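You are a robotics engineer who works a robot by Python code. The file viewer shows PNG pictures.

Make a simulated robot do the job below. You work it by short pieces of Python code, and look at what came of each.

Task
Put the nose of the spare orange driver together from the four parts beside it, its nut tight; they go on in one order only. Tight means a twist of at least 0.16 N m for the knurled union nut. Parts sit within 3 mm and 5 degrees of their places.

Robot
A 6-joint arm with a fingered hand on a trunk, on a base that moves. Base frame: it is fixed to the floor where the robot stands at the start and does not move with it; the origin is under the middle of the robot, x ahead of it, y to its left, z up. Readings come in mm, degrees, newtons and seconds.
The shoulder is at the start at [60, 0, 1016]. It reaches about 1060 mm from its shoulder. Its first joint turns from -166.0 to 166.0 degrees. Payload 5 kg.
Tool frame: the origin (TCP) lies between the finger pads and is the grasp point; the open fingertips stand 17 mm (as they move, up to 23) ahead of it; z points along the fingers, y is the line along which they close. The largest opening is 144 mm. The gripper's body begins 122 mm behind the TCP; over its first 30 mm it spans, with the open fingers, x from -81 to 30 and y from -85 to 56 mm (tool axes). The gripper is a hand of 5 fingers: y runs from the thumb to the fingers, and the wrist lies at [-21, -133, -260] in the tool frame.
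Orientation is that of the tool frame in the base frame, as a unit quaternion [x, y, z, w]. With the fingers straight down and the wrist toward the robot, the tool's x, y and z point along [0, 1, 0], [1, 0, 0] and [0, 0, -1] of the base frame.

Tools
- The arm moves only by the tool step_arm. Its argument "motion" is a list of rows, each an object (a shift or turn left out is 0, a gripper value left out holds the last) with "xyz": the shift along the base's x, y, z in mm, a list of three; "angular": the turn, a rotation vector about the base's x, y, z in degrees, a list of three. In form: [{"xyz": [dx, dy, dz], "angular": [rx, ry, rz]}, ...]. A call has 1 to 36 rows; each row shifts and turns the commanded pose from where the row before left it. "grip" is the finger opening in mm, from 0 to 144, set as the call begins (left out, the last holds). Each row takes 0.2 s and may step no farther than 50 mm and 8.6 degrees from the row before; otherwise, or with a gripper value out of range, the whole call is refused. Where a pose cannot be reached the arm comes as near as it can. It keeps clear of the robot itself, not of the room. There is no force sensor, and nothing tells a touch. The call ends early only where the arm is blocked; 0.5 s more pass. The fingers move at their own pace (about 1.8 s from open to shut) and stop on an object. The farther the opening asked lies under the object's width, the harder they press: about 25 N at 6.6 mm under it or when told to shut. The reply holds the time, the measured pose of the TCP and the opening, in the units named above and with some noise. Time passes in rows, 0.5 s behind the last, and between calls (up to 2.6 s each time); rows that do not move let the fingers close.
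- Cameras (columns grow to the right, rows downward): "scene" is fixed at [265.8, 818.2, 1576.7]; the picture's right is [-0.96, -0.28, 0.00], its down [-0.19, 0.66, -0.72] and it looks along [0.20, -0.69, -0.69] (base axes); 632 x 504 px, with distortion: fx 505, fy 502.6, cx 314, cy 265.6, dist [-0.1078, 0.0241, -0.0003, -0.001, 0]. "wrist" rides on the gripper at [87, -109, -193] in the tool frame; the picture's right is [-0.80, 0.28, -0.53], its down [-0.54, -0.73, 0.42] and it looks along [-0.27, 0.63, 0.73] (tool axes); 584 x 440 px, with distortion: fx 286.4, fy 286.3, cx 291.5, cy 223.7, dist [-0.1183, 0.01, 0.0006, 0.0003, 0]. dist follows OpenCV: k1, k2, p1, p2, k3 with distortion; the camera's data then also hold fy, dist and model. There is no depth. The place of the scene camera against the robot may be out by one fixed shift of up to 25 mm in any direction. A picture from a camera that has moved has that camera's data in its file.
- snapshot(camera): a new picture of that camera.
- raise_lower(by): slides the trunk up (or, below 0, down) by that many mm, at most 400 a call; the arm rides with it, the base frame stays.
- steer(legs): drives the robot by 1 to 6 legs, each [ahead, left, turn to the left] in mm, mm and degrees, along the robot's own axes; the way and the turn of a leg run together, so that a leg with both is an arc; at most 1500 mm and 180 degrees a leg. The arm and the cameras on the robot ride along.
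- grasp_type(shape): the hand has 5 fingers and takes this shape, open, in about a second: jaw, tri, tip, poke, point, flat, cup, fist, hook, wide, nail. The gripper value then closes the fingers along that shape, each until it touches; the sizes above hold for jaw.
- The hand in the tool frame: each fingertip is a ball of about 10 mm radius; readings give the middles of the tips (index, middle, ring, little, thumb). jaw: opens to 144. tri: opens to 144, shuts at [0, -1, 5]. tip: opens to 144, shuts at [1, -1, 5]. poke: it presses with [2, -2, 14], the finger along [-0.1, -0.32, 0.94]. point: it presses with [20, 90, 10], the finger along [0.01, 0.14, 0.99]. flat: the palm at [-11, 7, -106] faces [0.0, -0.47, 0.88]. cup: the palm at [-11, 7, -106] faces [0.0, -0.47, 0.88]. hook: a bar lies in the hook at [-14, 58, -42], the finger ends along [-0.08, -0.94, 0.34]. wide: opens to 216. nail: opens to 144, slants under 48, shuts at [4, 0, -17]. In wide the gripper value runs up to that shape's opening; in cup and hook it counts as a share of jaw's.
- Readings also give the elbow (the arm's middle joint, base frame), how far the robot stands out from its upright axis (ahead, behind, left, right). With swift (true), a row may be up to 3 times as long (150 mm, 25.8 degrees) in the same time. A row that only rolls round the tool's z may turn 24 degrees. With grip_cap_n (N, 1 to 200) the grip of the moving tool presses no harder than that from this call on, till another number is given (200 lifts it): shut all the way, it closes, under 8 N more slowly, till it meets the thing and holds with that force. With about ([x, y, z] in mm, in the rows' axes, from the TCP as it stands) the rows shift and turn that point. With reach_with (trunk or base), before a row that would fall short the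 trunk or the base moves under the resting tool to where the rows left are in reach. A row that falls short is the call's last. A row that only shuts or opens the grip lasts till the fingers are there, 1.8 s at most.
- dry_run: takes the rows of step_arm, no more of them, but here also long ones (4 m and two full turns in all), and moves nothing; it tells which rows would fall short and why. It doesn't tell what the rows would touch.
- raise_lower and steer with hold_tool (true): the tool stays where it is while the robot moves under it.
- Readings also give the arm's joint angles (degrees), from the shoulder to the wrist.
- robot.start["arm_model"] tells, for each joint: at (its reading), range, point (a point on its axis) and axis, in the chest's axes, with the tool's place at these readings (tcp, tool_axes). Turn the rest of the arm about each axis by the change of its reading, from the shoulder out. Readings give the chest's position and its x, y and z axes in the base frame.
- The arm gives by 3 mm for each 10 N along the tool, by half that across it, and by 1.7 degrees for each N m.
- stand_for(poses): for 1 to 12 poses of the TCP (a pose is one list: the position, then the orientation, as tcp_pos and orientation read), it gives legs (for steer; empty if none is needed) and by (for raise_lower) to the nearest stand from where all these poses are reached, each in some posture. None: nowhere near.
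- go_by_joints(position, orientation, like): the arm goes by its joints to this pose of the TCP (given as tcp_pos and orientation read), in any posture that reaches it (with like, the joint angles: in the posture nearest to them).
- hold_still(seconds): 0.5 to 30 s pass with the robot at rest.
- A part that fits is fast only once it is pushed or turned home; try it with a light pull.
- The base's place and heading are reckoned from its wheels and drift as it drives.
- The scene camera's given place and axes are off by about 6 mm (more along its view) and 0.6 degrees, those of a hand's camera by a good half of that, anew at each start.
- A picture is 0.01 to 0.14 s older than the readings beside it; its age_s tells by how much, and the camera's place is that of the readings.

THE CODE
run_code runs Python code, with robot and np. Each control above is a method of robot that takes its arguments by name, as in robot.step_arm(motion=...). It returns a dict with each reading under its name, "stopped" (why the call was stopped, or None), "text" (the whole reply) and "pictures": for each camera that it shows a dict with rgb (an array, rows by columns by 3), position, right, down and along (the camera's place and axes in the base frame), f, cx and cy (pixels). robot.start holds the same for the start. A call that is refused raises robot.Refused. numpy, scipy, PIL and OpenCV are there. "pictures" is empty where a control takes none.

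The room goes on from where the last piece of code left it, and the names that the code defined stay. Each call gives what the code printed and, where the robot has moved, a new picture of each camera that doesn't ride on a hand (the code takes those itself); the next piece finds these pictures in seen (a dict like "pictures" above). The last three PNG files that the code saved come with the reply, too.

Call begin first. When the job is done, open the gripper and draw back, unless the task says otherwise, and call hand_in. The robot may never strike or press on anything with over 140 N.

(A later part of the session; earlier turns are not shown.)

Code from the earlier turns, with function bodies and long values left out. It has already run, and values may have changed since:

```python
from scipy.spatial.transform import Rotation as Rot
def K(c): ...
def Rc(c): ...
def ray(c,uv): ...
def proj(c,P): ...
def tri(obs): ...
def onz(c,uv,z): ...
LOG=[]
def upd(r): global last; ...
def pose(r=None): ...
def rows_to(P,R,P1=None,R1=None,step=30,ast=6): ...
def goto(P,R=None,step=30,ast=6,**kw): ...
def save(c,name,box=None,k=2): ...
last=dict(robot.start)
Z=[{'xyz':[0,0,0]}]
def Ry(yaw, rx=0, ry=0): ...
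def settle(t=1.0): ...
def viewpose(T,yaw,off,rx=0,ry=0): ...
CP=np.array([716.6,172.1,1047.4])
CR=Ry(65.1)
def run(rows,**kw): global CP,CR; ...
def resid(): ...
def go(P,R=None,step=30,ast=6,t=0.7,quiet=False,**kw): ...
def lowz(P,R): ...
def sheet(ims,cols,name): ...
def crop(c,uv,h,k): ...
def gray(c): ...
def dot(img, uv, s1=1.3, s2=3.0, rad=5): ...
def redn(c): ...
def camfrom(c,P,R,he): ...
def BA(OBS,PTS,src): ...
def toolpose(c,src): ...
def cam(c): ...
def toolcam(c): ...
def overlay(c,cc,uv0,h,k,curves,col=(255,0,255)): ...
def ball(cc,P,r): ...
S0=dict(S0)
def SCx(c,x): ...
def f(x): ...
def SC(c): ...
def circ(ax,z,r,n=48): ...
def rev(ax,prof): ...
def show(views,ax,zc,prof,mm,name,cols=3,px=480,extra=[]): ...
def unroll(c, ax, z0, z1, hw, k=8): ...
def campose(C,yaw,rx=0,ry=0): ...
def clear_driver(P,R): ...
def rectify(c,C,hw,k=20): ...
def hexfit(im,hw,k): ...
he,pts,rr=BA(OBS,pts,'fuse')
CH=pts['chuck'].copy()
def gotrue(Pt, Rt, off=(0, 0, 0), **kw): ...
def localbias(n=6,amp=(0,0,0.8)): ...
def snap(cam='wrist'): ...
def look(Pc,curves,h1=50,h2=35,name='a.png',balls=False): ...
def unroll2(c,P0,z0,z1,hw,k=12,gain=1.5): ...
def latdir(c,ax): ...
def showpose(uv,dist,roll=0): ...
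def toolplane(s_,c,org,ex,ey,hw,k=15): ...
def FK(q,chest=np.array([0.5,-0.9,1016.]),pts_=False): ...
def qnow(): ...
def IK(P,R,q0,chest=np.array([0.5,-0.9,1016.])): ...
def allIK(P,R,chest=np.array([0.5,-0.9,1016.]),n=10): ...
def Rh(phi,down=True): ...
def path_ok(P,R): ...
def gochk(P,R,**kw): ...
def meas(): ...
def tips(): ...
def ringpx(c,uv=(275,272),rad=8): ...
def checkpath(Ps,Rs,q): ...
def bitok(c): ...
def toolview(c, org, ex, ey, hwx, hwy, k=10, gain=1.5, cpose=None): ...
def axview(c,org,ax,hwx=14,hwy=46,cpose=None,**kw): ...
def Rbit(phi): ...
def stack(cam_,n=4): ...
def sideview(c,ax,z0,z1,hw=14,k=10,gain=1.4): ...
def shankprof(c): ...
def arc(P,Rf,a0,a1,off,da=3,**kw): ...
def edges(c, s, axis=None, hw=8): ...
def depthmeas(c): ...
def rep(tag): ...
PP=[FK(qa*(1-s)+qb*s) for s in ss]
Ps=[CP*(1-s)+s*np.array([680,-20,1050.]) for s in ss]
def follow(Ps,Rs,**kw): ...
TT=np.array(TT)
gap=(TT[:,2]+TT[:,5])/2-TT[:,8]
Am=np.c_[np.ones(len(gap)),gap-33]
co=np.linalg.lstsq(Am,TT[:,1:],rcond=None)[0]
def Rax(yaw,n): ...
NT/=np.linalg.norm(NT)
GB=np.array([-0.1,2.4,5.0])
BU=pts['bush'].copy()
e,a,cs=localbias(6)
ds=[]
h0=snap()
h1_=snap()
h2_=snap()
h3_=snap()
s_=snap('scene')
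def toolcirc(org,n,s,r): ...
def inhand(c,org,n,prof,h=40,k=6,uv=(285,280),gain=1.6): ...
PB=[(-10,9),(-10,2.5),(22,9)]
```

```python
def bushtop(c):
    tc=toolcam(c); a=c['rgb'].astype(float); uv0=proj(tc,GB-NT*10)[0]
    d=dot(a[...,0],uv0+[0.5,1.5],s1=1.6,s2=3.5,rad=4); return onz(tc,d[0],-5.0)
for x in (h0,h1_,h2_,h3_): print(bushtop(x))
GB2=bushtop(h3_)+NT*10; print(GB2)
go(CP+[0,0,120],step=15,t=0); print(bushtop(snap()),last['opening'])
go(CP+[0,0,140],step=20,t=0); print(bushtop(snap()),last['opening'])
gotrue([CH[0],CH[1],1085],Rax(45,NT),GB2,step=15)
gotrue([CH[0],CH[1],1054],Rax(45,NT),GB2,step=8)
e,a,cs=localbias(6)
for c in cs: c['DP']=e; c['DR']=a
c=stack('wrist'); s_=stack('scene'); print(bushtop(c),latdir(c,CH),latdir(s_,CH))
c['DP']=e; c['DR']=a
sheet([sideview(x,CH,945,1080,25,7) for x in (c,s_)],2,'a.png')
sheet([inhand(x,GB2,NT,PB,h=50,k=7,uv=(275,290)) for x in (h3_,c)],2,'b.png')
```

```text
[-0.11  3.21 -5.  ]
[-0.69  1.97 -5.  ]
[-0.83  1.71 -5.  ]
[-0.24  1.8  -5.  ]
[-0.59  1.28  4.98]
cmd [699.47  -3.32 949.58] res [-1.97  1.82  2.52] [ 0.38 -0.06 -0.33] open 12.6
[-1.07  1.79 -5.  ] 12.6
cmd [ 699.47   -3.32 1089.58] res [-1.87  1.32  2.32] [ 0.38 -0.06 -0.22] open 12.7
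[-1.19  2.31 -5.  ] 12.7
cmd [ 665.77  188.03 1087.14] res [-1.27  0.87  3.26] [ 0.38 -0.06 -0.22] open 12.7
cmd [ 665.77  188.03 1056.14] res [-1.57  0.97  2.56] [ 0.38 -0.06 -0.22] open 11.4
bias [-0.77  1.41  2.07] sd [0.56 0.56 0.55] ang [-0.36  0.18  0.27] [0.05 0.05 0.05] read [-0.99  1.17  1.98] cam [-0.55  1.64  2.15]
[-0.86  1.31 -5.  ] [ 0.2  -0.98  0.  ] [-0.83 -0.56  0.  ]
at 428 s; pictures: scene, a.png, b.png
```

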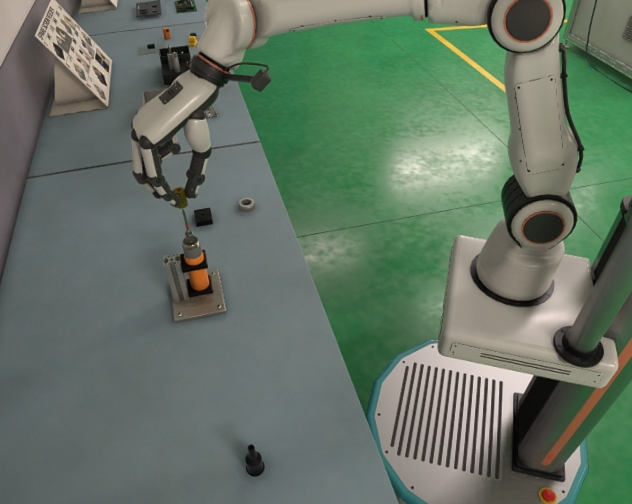

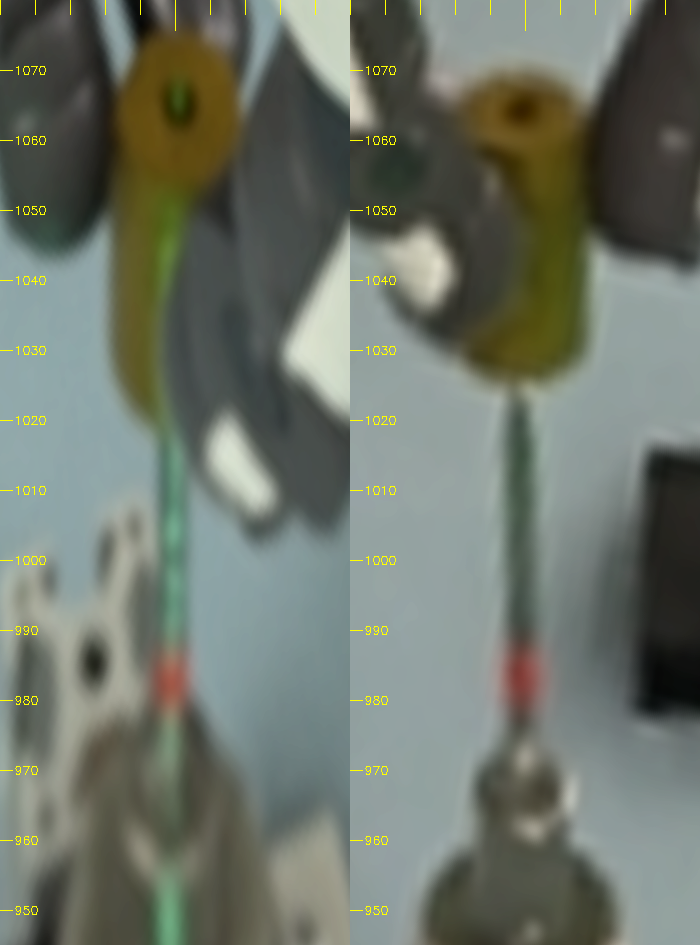

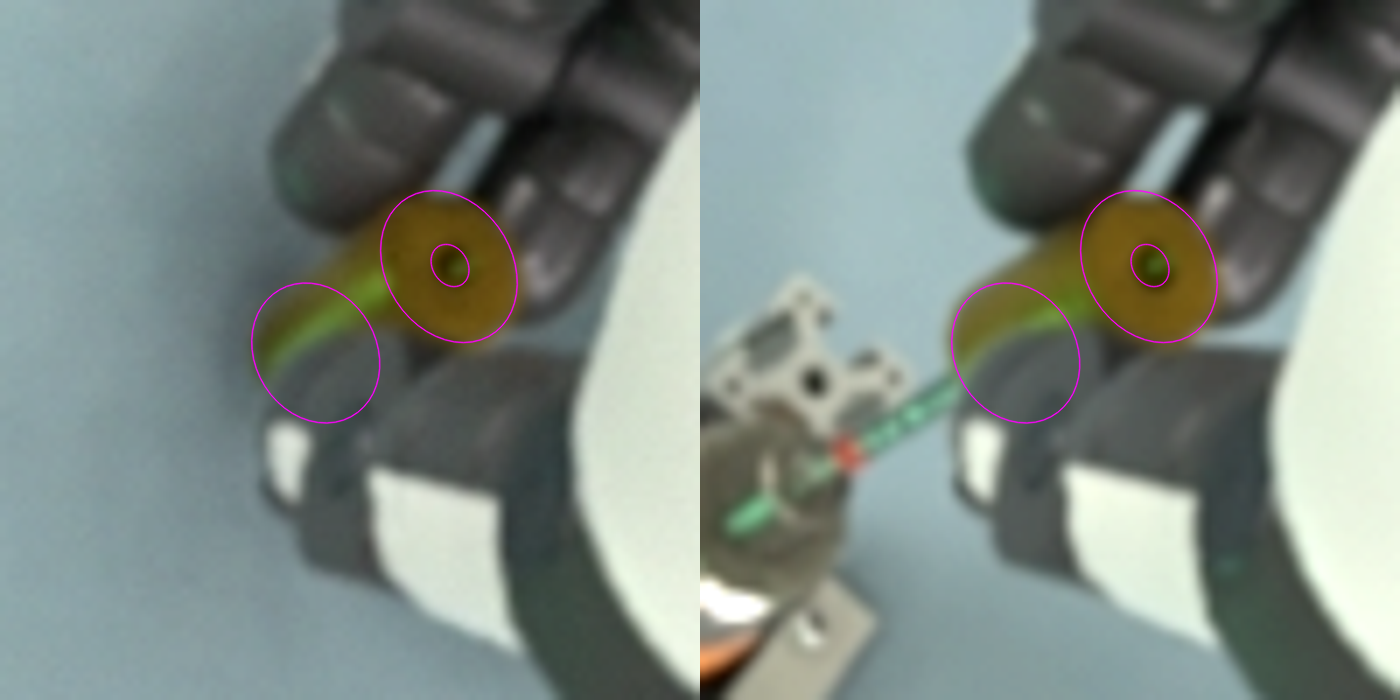

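```python
DP=e; DR=a
go(CP+[-0.1,0.5,0],step=2,t=0)
zb0=CP[2]  # bush top at 1064 here
def btop(): return round(1064+CP[2]-zb0,1)
go(CP+[0,0,-32],step=4)
ims=[]
for i in range(7):
    run([{'xyz':[0,0,-1.0]}]*2+Z); e_,c=meas(); print(btop(),e_-DP,last['opening'])
    if i%2==0: ims.append(inhand(c,GB2,NT,[],h=35,k=6,uv=(292,275)))
    if e_[2]-DP[2]>1.8: break
ims.append(inhand(c,GB2,NT,[],h=35,k=6,uv=(292,275)))
s_=snap('scene'); ims.append(crop(s_,(186,215),21,10))
sheet(ims,3,'a.png')
```

```text
cmd [ 665.67  188.53 1056.14] res [-1.17  1.37  1.56] [ 0.38 -0.06 -0.22] open 11.7
cmd [ 665.67  188.53 1024.14] res [-0.97  0.17  1.66] [ 0.38 -0.06 -0.22] open 11.7
1030.0 [ 0.45  0.15 -0.47] 11.7
1028.0 [ 0.25 -0.6  -0.59] 11.7
1026.0 [-1.06 -1.36  0.01] 11.7
1024.0 [-0.36 -0.98  0.54] 11.7
1022.0 [-0.32 -1.24  0.47] 11.7
1020.0 [-0.12 -0.19  0.8 ] 11.7
1018.0 [-0.66 -0.64 -0.24] 10.4
at 436 s; pictures: scene, a.png
```

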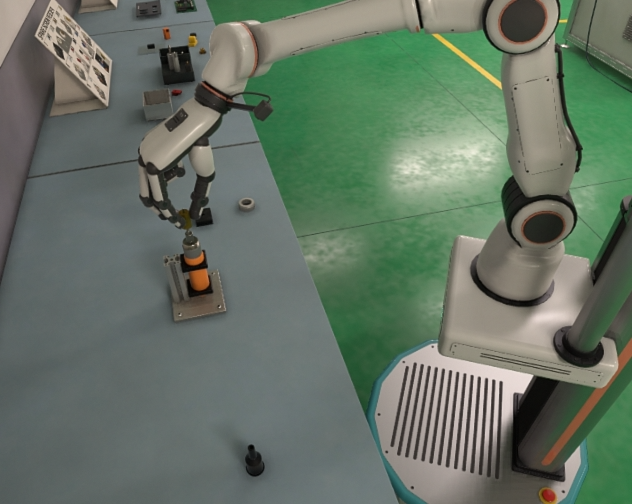

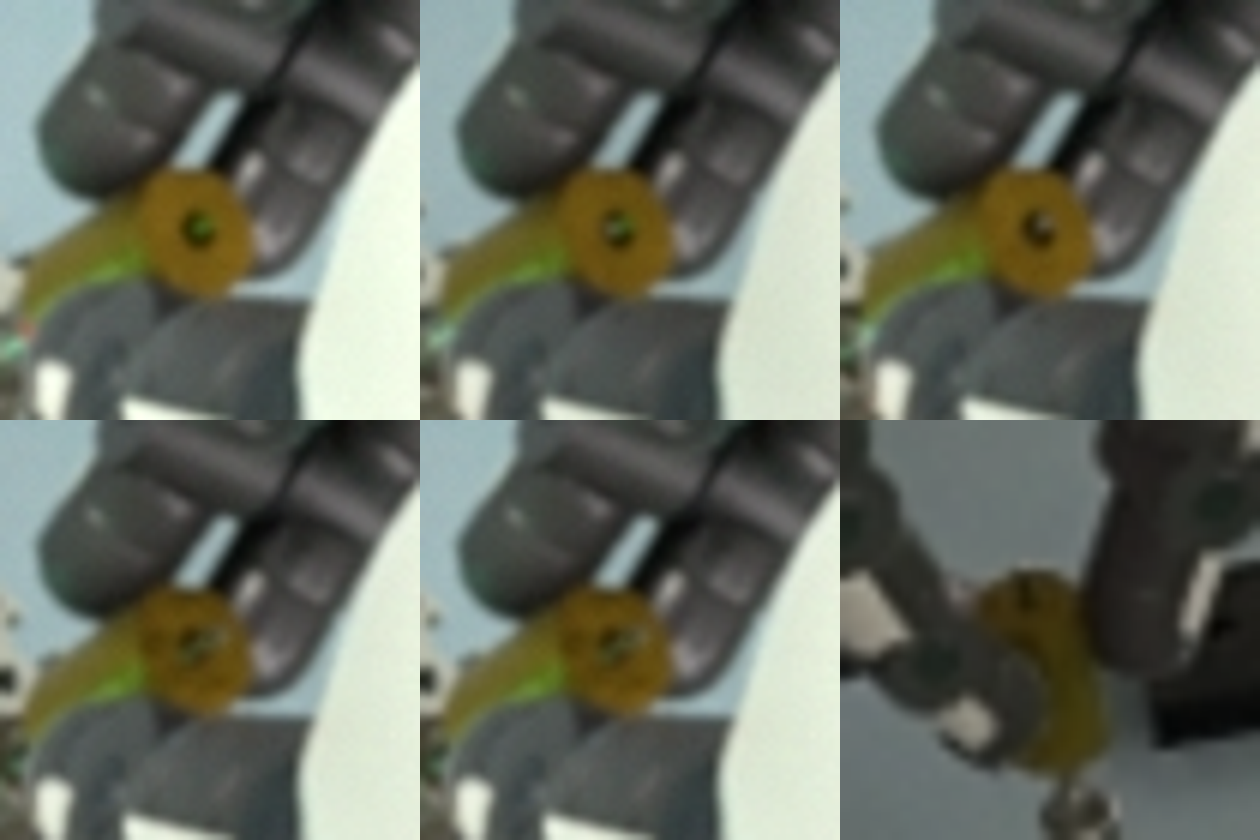

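```python
go(CP+[0,0,-13],step=2); print(btop(),meas()[0]-DP)
c=stack('wrist'); s_=stack('scene')
sheet([sideview(x,CH,930,1030,20,9) for x in (c,s_)],2,'a.png')
```

```text
cmd [665.67 188.53 997.14] res [-0.07  0.97  2.86] [ 0.38 -0.06 -0.22] open 10.4
1005.0 [ 0.37 -0.52  0.77]
at 439 s; pictures: scene, a.png
```

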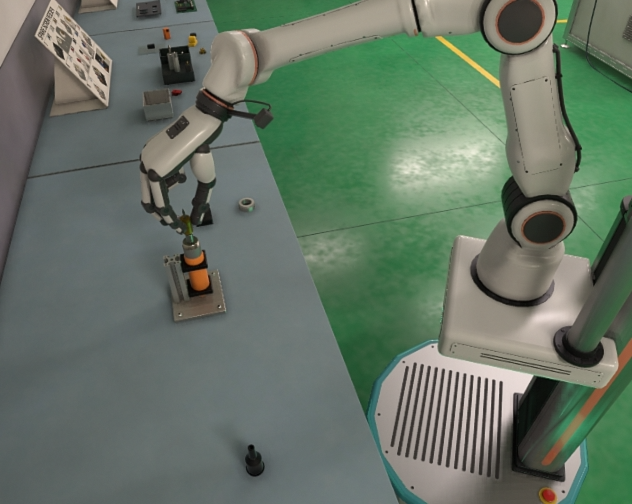

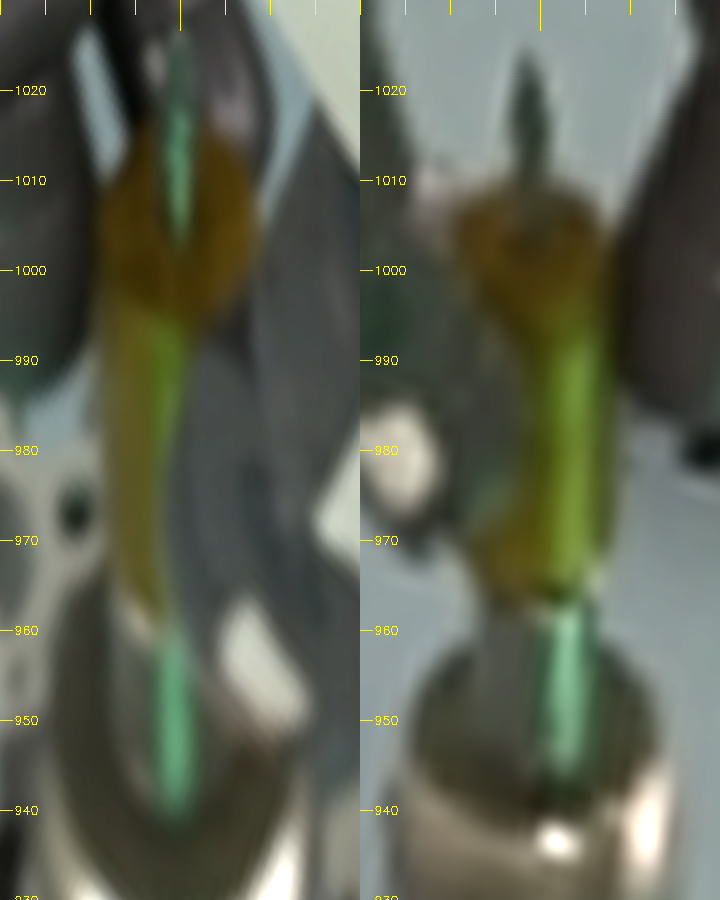

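```python
for i in range(15):
    run([{'xyz':[0,0,-1.0]}]*2+Z); e_,c=meas(); print(btop(),e_-DP,last['opening'],bushtop(c) if 0 else '',last['fingertips'][4])
    if e_[2]-DP[2]>2.2: break
c=stack('wrist'); s_=stack('scene')
sheet([sideview(x,CH,930,1030,20,9) for x in (c,s_)],2,'a.png')
```

```text
1003.0 [-0.16 -0.19 -0.5 ] 10.4  [-0.8, -17.2, 3.2]
1001.0 [ 0.55 -1.55 -0.41] 10.4  [0.8, -17.4, 3.7]
999.0 [-0.43 -0.74 -0.65] 10.4  [0.8, -17.4, 3.7]
997.0 [-0.16 -0.95 -0.95] 10.4  [0.8, -17.4, 3.7]
995.0 [-0.24 -0.42 -0.02] 10.4  [0.8, -17.4, 3.7]
993.0 [-0.9   0.32  0.49] 10.1  [0.8, -17.4, 3.7]
991.0 [ 0.43 -1.39 -0.47] 10.1  [0.8, -17.4, 3.7]
989.0 [-0.7  -0.42 -0.73] 13.3  [0.3, -16.9, 2.0]
987.0 [-0.42 -0.4  -0.41] 13.4  [0.3, -16.9, 2.0]
985.0 [-0.62 -0.72  0.18] 13.3  [0.3, -16.9, 2.0]
983.0 [0.15 0.04 0.99] 13.1  [1.6, -17.1, 2.6]
981.0 [-0.16  0.08  0.68] 13.1  [1.6, -17.1, 2.6]
979.0 [-0.96  0.36  2.71] 13.3  [1.6, -17.1, 2.6]
at 449 s; pictures: scene, a.png
```

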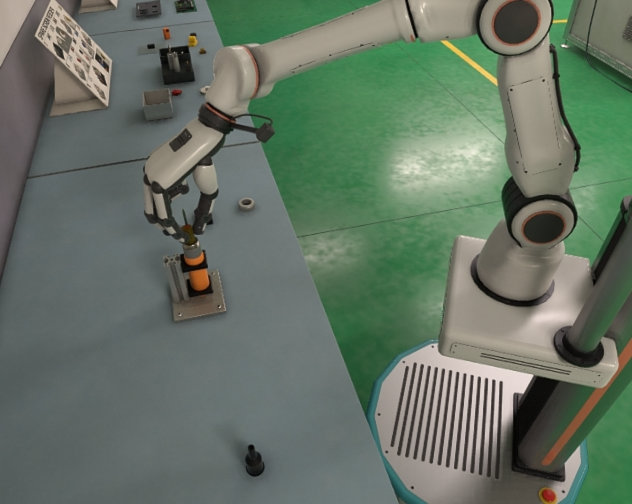

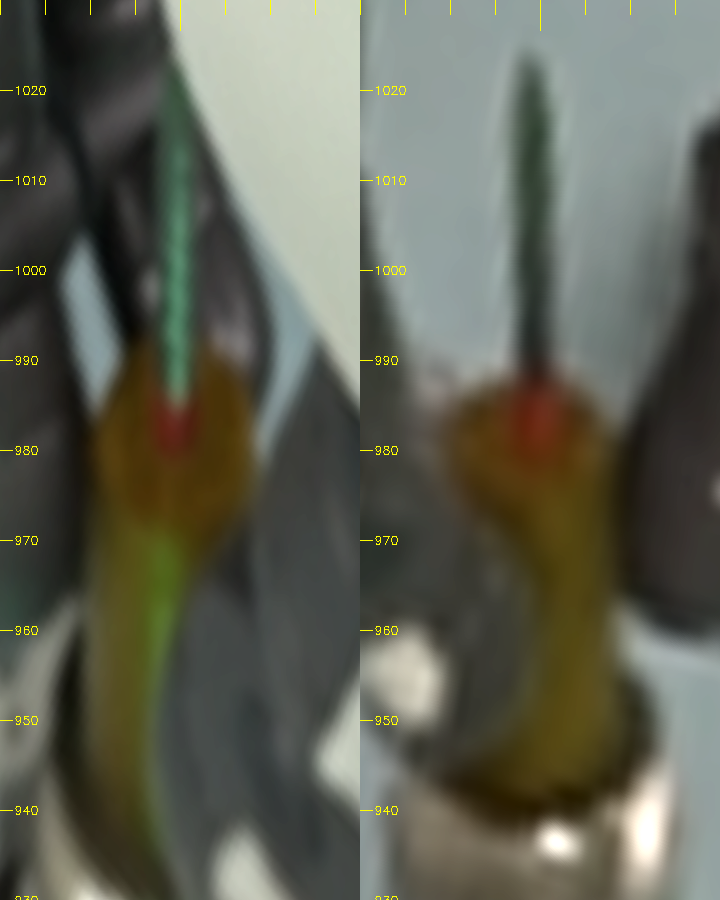

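```python
run([{'xyz':[0,0,-0.75]}]*2+Z); print(btop(),meas()[0]-DP)
run([{'xyz':[0,0,1.0]}]*4+Z); print(btop(),meas()[0]-DP)
run(Z*4,grip=45,grip_cap_n=9); print(last['opening'])
go(CP+[0,0,80],step=10)
c=stack('wrist'); s_=stack('scene')
show([c,s_],CH,985,[(982,9),(950,9),(950,14.2)],50,'a.png',cols=2,px=700)
```

```text
977.5 [-0.86  0.13  3.91]
981.5 [-0.97  0.29  0.44]
47.4
cmd [ 665.67  188.53 1053.64] res [-2.37  1.47  1.56] [ 0.34 -0.17 -0.22] open 47.4
at 456 s; pictures: scene, a.png
```

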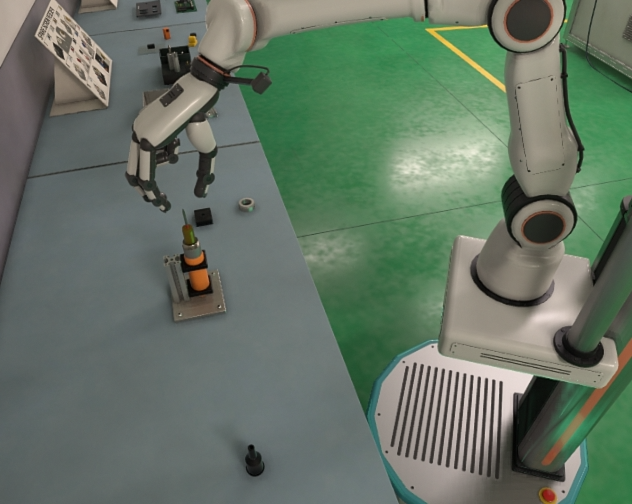

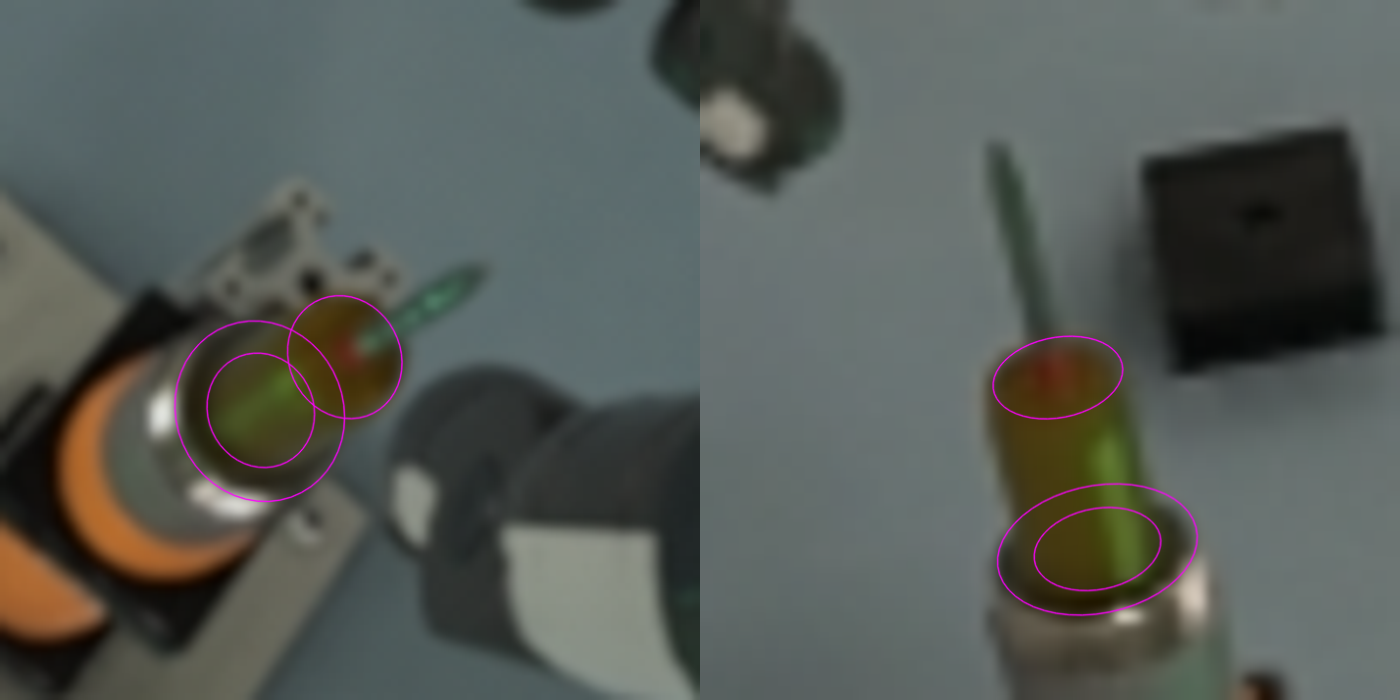

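```python
go(CP+[0,0,50],step=25,t=0)
SL=pts['sleeve'].copy(); GS=np.array([-0.3,1.9,5.0])
run(Z,grip=44)
gochk([SL[0],SL[1],1080],Ry(45))
gotrue([SL[0],SL[1],895],Rax(45,NT),GS,step=20)
e,a,cs=localbias(6)
for c in cs: c['DP']=e; c['DR']=a
DP=e; DR=a
ds=[]
for c in cs:
    cc=cam(c); d=dot(gray(c),proj(cc,SL)[0],s1=2.2,s2=5,rad=4); 
    if d is not None: ds.append(onz(cc,d[0],SL[2])-SL)
print(np.mean(ds,0),np.std(ds,0))
PS=[(870,5),(832,11.7),(800.5,14)]
c,s_=look([SL[0],SL[1],840],rev(SL,PS),h2=45)
side=[x for x in LOG if x['id']==175][0]
sheet([np.clip(unroll(x,SL,790,880,22,8)*2.0,0,255).astype(np.uint8) for x in (side,S0,c)],3,'b.png')
```

```text
cmd [ 665.67  188.53 1103.64] res [-1.87  1.17  1.96] [ 0.33 -0.16 -0.33] open 47.4
cmd [ 433.95  503.72 1080.  ] res [-3.85 -0.22  2.2 ] [ 0.57 -0.11 -0.18] open 43.6
   q [-53.5   5.9  92.5 -21.   52.1  -1.5]
cmd [433.1  500.87 897.84] res [-3.2   1.43  1.96] [ 0.32 -0.37 -0.2 ] open 43.6
bias [-2.63  0.7   1.79] sd [0.46 0.42 0.66] ang [-0.42 -0.08  0.09] [0.04 0.04 0.04] read [-2.65  0.83  1.65] cam [-2.6   0.58  1.92]
[-0.53 -0.28  0.  ] [0.3  0.45 0.  ]
at 468 s; pictures: scene, a.png, b.png
```

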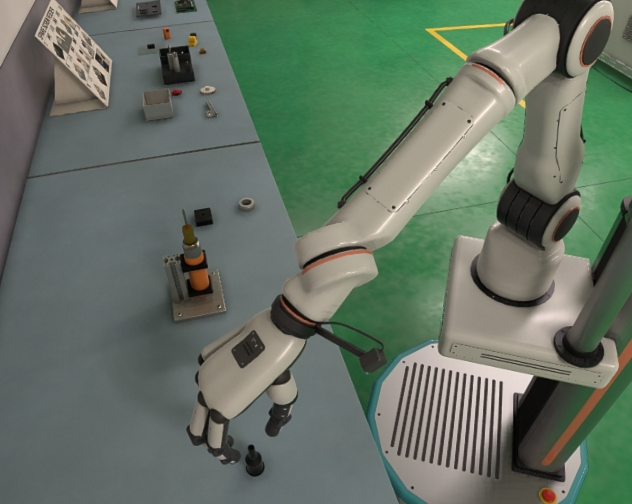

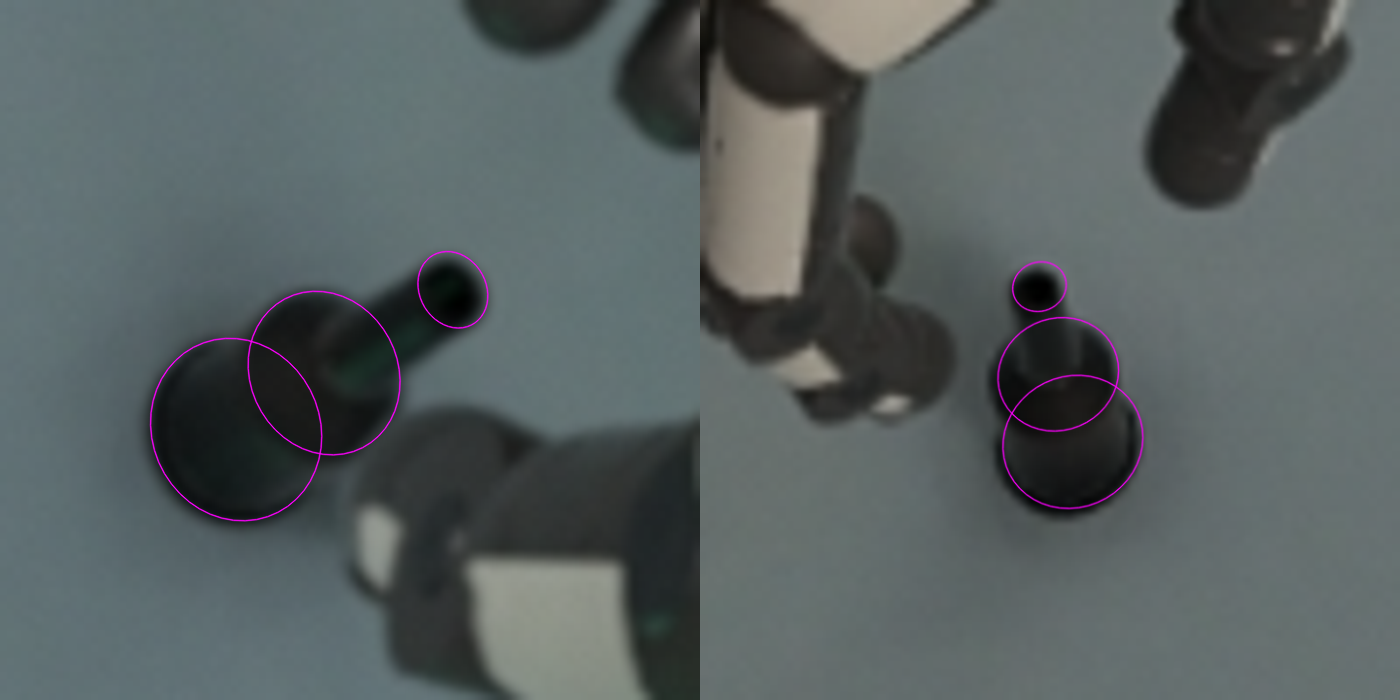

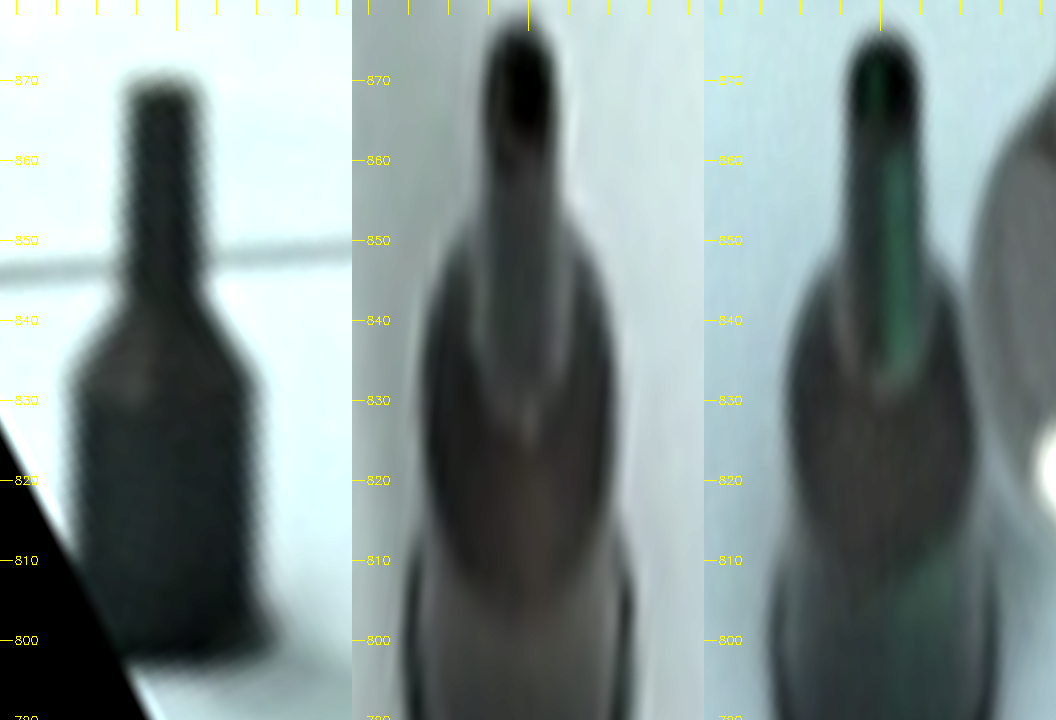

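```python
SL[:2]+=[-0.1,-0.4]
gotrue([SL[0],SL[1],822],Rax(45,NT),GS,step=8)
h0=snap()
run(Z*2,grip=28,grip_cap_n=4)
run(Z*5,grip=0,grip_cap_n=4); print(last['opening'],last['fingertips'])
run(Z*3,grip=0,grip_cap_n=10); print(last['opening'],last['fingertips'])
h1_=snap()
go(CP+[0,0,5],step=1.5); h2_=snap(); print(last['opening'],last['fingertips'])
settle(5); h3_=snap(); print(last['opening'],last['fingertips']); s_=snap('scene')
PSL=[(-47.5,5),(-10,12),(21.5,14)]
sheet([inhand(x,GS,NT,PSL,h=60,k=4,uv=(295,270)) for x in (h0,h1_,h2_,h3_)]+[crop(s_,(250,450),40,6)],3,'a.png')
```

```text
cmd [434.86 501.18 825.12] res [-1.36  0.12  1.18] [-0.07 -0.   -0.02] open 43.6
18.2 [[12.4, 18.0, 4.8], [-13.1, 16.9, 5.0], [-35.3, -9.0, -87.0], [-52.0, -9.5, -95.9], [0.1, -20.4, 4.0]]
17.2 [[12.1, 17.0, 5.0], [-13.1, 16.5, 4.7], [-35.6, -7.0, -91.8], [-52.4, -7.4, -99.0], [-0.3, -19.5, 3.9]]
cmd [434.86 501.18 830.12] res [-2.46  0.42  1.28] [-0.07 -0.   -0.02] open 17.1
17.1 [[12.1, 17.0, 5.0], [-13.1, 16.5, 4.7], [-35.8, -7.1, -92.4], [-52.5, -8.2, -99.4], [-0.3, -19.5, 3.9]]
17.1 [[12.1, 17.0, 5.0], [-13.1, 16.5, 4.7], [-35.8, -7.1, -92.4], [-52.5, -8.2, -99.4], [-0.3, -19.5, 3.9]]
at 483 s; pictures: scene, a.png
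```

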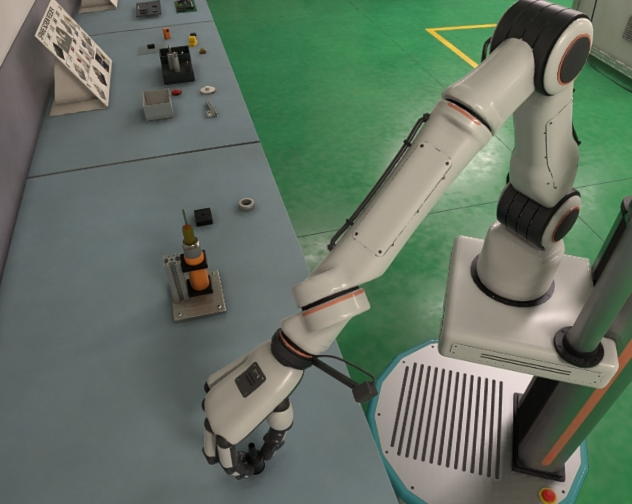

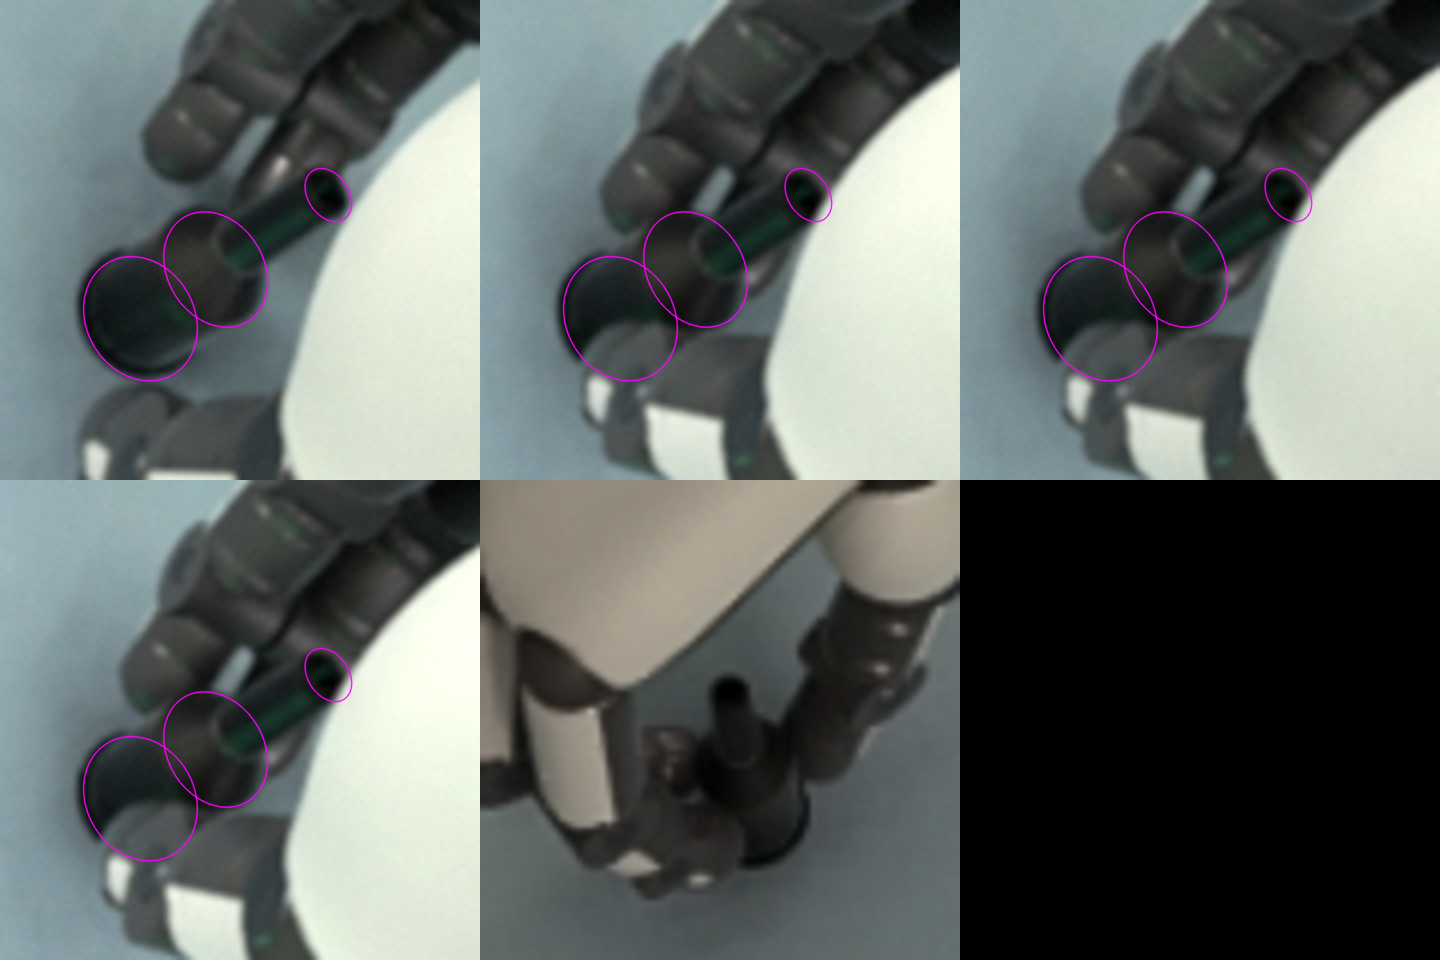

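```python
go(CP+[0,0,100],step=15,t=0); print(last['opening'])
go(CP+[0,0,160],step=20,t=0); print(last['opening'])
DP=np.array([-1.0,1.1,2.0]); DR=Rot.from_rotvec(np.radians([-0.36,0.18,0.27]))
gotrue([CH[0],CH[1],1088],Rax(45,NT),GS,step=18)
gotrue([CH[0],CH[1],1056],Rax(45,NT),GS,step=8)
e,a,cs=localbias(6); DP=e; DR=a
c=stack('wrist'); s_=stack('scene'); print(latdir(c,CH),latdir(s_,CH))
sheet([sideview(x,CH,945,1115,25,6,1.8) for x in (c,s_)],2,'a.png')
sheet([inhand(x,GS,NT,PSL,h=70,k=5,uv=(285,280)) for x in (h3_,c)],2,'b.png')
```

```text
cmd [434.86 501.18 930.12] res [-2.46  1.12  2.48] [-0.07 -0.   -0.02] open 17.1
17.1
cmd [ 434.86  501.18 1090.12] res [-1.56  1.52  1.88] [-0.07 -0.   -0.02] open 17.1
17.1
cmd [ 664.73  187.51 1090.9 ] res [-3.03 -1.21  0.5 ] [-0.14 -0.3  -0.1 ] open 16.0
cmd [ 664.73  187.51 1058.9 ] res [-1.93  0.79  1.3 ] [-0.14 -0.3  -0.1 ] open 15.5
bias [-3.71  0.77  1.04] sd [0.86 0.57 0.43] ang [-0.08 -0.27  0.07] [0.03 0.05 0.02] read [-3.72  0.94  1.06] cam [-3.7   0.59  1.01]
[ 0.2  -0.98  0.  ] [-0.83 -0.56  0.  ]
at 499 s; pictures: scene, a.png, b.png
```

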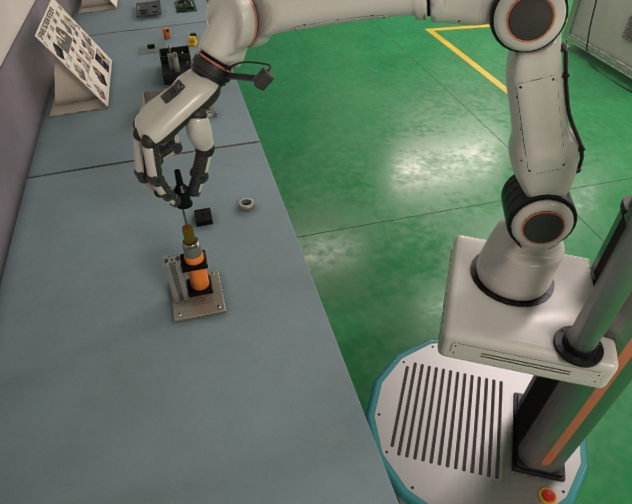

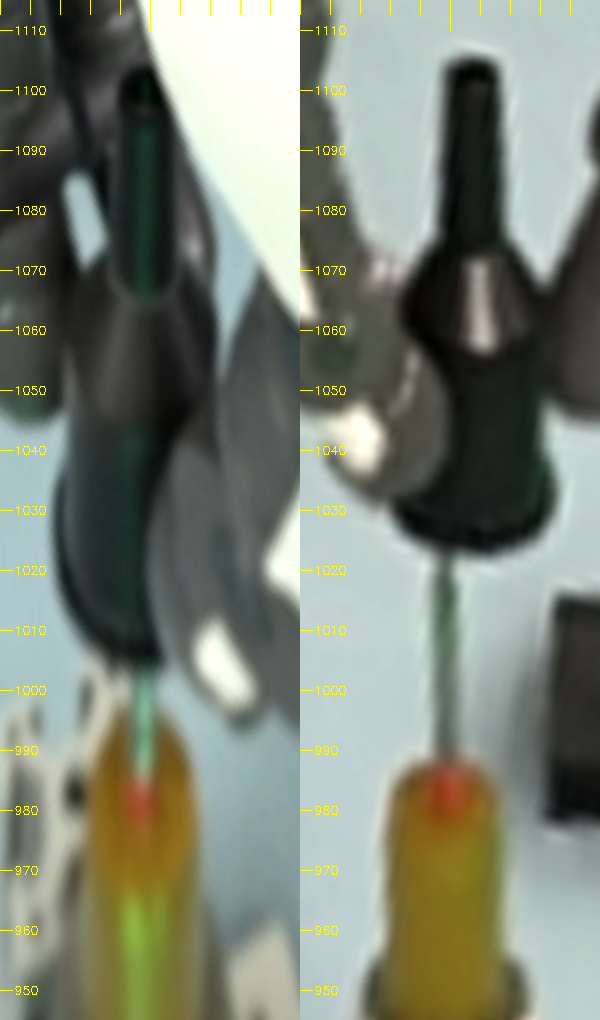

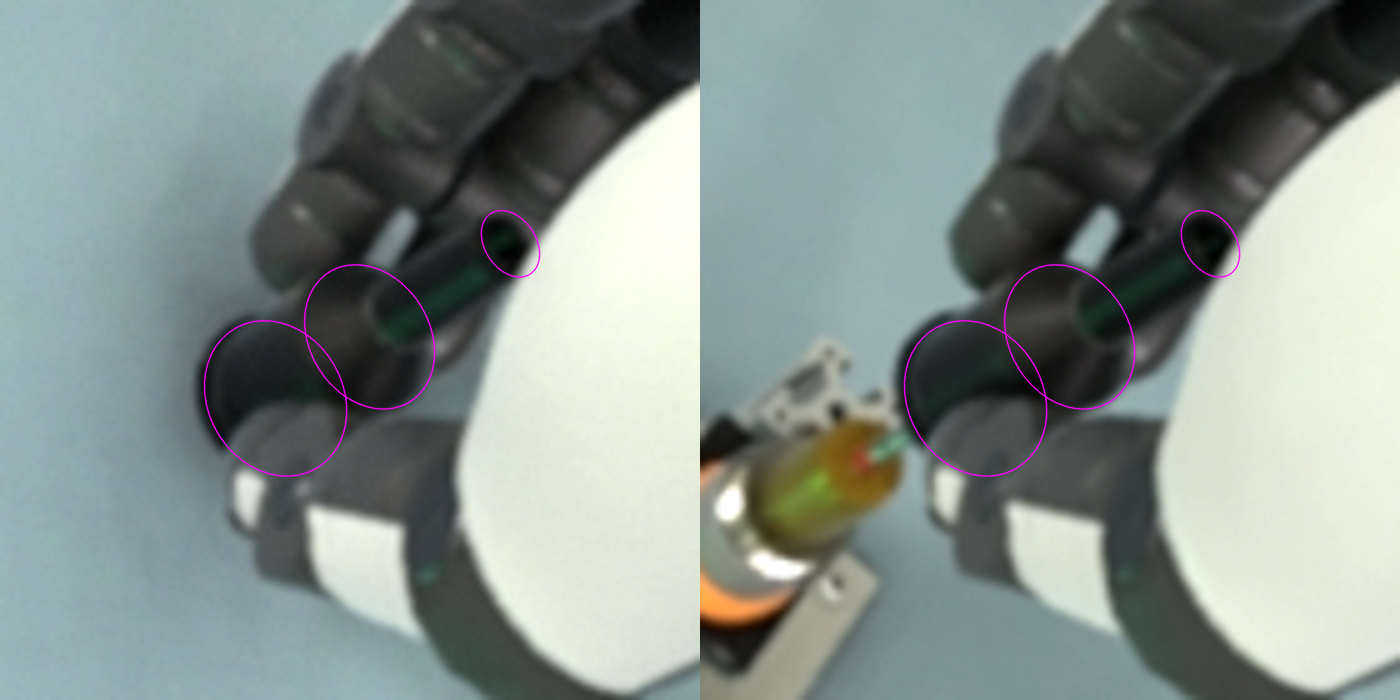

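```python
print(last['text'])
Pt,Rt=toolpose(c,'fuse'); print(Pt+Rt.apply(GS),[toolpose(c,s)[0] for s in ('cmdb','read','cam')])
cur=[Pt+Rt.apply(toolcirc(GS,NT,s,r)) for s,r in PSL]+[ball(cam(s_),Pt+Rt.apply(c['tips'][i]),9.5) for i in (0,4)]+rev(CH,[(982,9),(950,14.2)])
s2_=snap('scene')
sheet([overlay(x,cam(x),proj(cam(x),[CH[0],CH[1],1035])[0],45,8,cur) for x in (s_,s2_)],2,'a.png')
for x in cs: print(x['tcp'],x['position'],x['joints'])
```

```text
clock: 498.8
tcp_pos: [660.5, 189.0, 1060.3]
orientation: [0.381, 0.924, 0.027, -0.003]
opening: 17.2
shape: tri
fingertips: [[12.0, 18.1, 5.1], [-13.3, 15.3, 5.4], [-35.8, -7.1, -92.4], [-52.5, -8.2, -99.4], [0.9, -20.1, 3.6]]
joint angles: [-7.0, 11.9, 0.0, 89.1, 15.9, 59.8, -67.9]
elbow: [171.6, 14.4, 1353.6]
joints allow a turn about the tool's z of: [150.0, -80.0]
trunk travel left (down, up): [-425.0, 165.0]
robot x, y, heading: [-2.2, -0.0, 0.1]
stands out: [745.0, 319.0, 319.0, 319.0]
chest position: [2.2, 0.7, 1014.6]
chest axes: [[1.0, 0.0, -0.0011], [0.0, 1.0, -0.0007], [0.0011, 0.0007, 1.0]]
[ 662.35  189.89 1055.22] [array([ 661.03,  188.28, 1059.94]), array([ 660.5,  189. , 1060.3]), array([ 660.48,  188.27, 1060.3 ])]
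[ 662.   187.3 1060.3] [ 519.8  162.2 1249.8] [-7.0, 11.9, 0.0, 89.0, 15.8, 59.9, -67.9]
[ 662.3  187.5 1060.7] [ 521.3  162.1 1249.1] [-7.0, 12.0, 0.0, 89.1, 15.9, 59.7, -67.9]
[ 660.4  188.9 1060.3] [ 518.9  162.3 1249.4] [-7.0, 11.9, 0.0, 89.1, 15.9, 59.8, -67.9]
[ 660.4  189.  1060.3] [ 518.9  162.4 1249.5] [-7.0, 11.9, 0.0, 89.1, 15.9, 59.8, -67.9]
[ 660.5  189.  1060.3] [ 519.   162.4 1249.5] [-7.0, 11.9, 0.0, 89.1, 15.9, 59.8, -67.9]
[ 660.5  189.  1060.3] [ 519.   162.4 1249.5] [-7.0, 11.9, 0.0, 89.1, 15.9, 59.8, -67.9]
at 499 s; pictures: a.png
```

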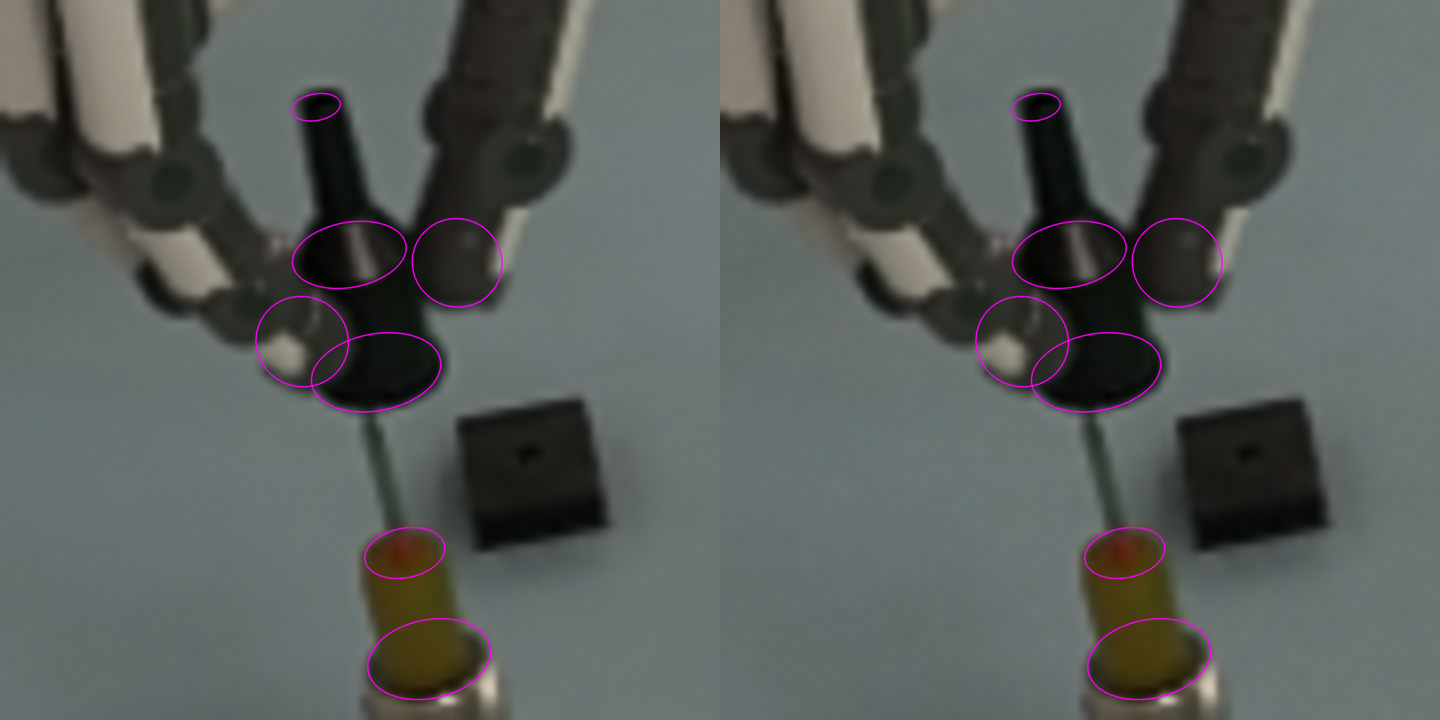

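```python
go(CP+[4.6,0.7,0],step=2.5)
c=stack('wrist'); s_=stack('scene')
ims=[sideview(x,CH,945,1115,25,6,1.8) for x in (c,s_)]
sheet(ims,2,'a.png')
```

```text
cmd [ 669.33  188.21 1058.9 ] res [-2.23 -0.21 -0.5 ] [-0.1  -0.19 -0.09] open 17.2
at 500 s; pictures: scene, a.png
```

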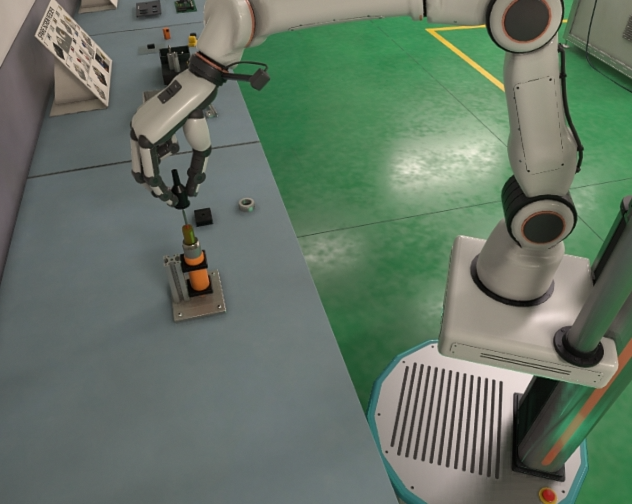

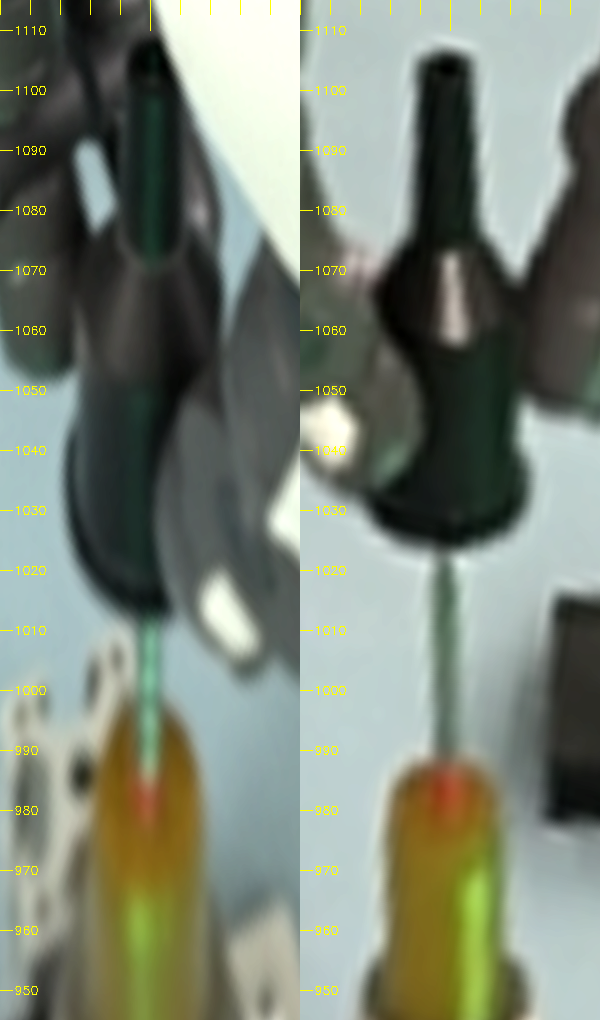

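```python
zb0=CP[2]
def sbot(): return round(1034+CP[2]-zb0,1)
go(CP+[0,0,-36],step=4,t=0.5)
Es=[]
for i in range(5):
    run([{'xyz':[0,0,-1.0]}]*2+Z); e_,c=meas(); Es.append(e_); print(sbot(),e_,last['opening'])
DP=np.mean(Es,0)
c=stack('wrist'); s_=stack('scene')
sheet([sideview(x,CH,935,1070,25,7,1.8) for x in (c,s_)],2,'a.png')
```

```text
cmd [ 669.33  188.21 1022.9 ] res [-3.23 -0.31  0.4 ] [-0.19 -0.4   0.01] open 17.5
996.0 [-2.7   0.48  1.21] 17.5
994.0 [-3.04 -0.71  0.82] 17.5
992.0 [-4.44 -0.12  0.77] 17.0
990.0 [-3.35 -0.77  1.83] 17.0
988.0 [-3.4  -0.22  0.28] 17.0
at 507 s; pictures: scene, a.png
```

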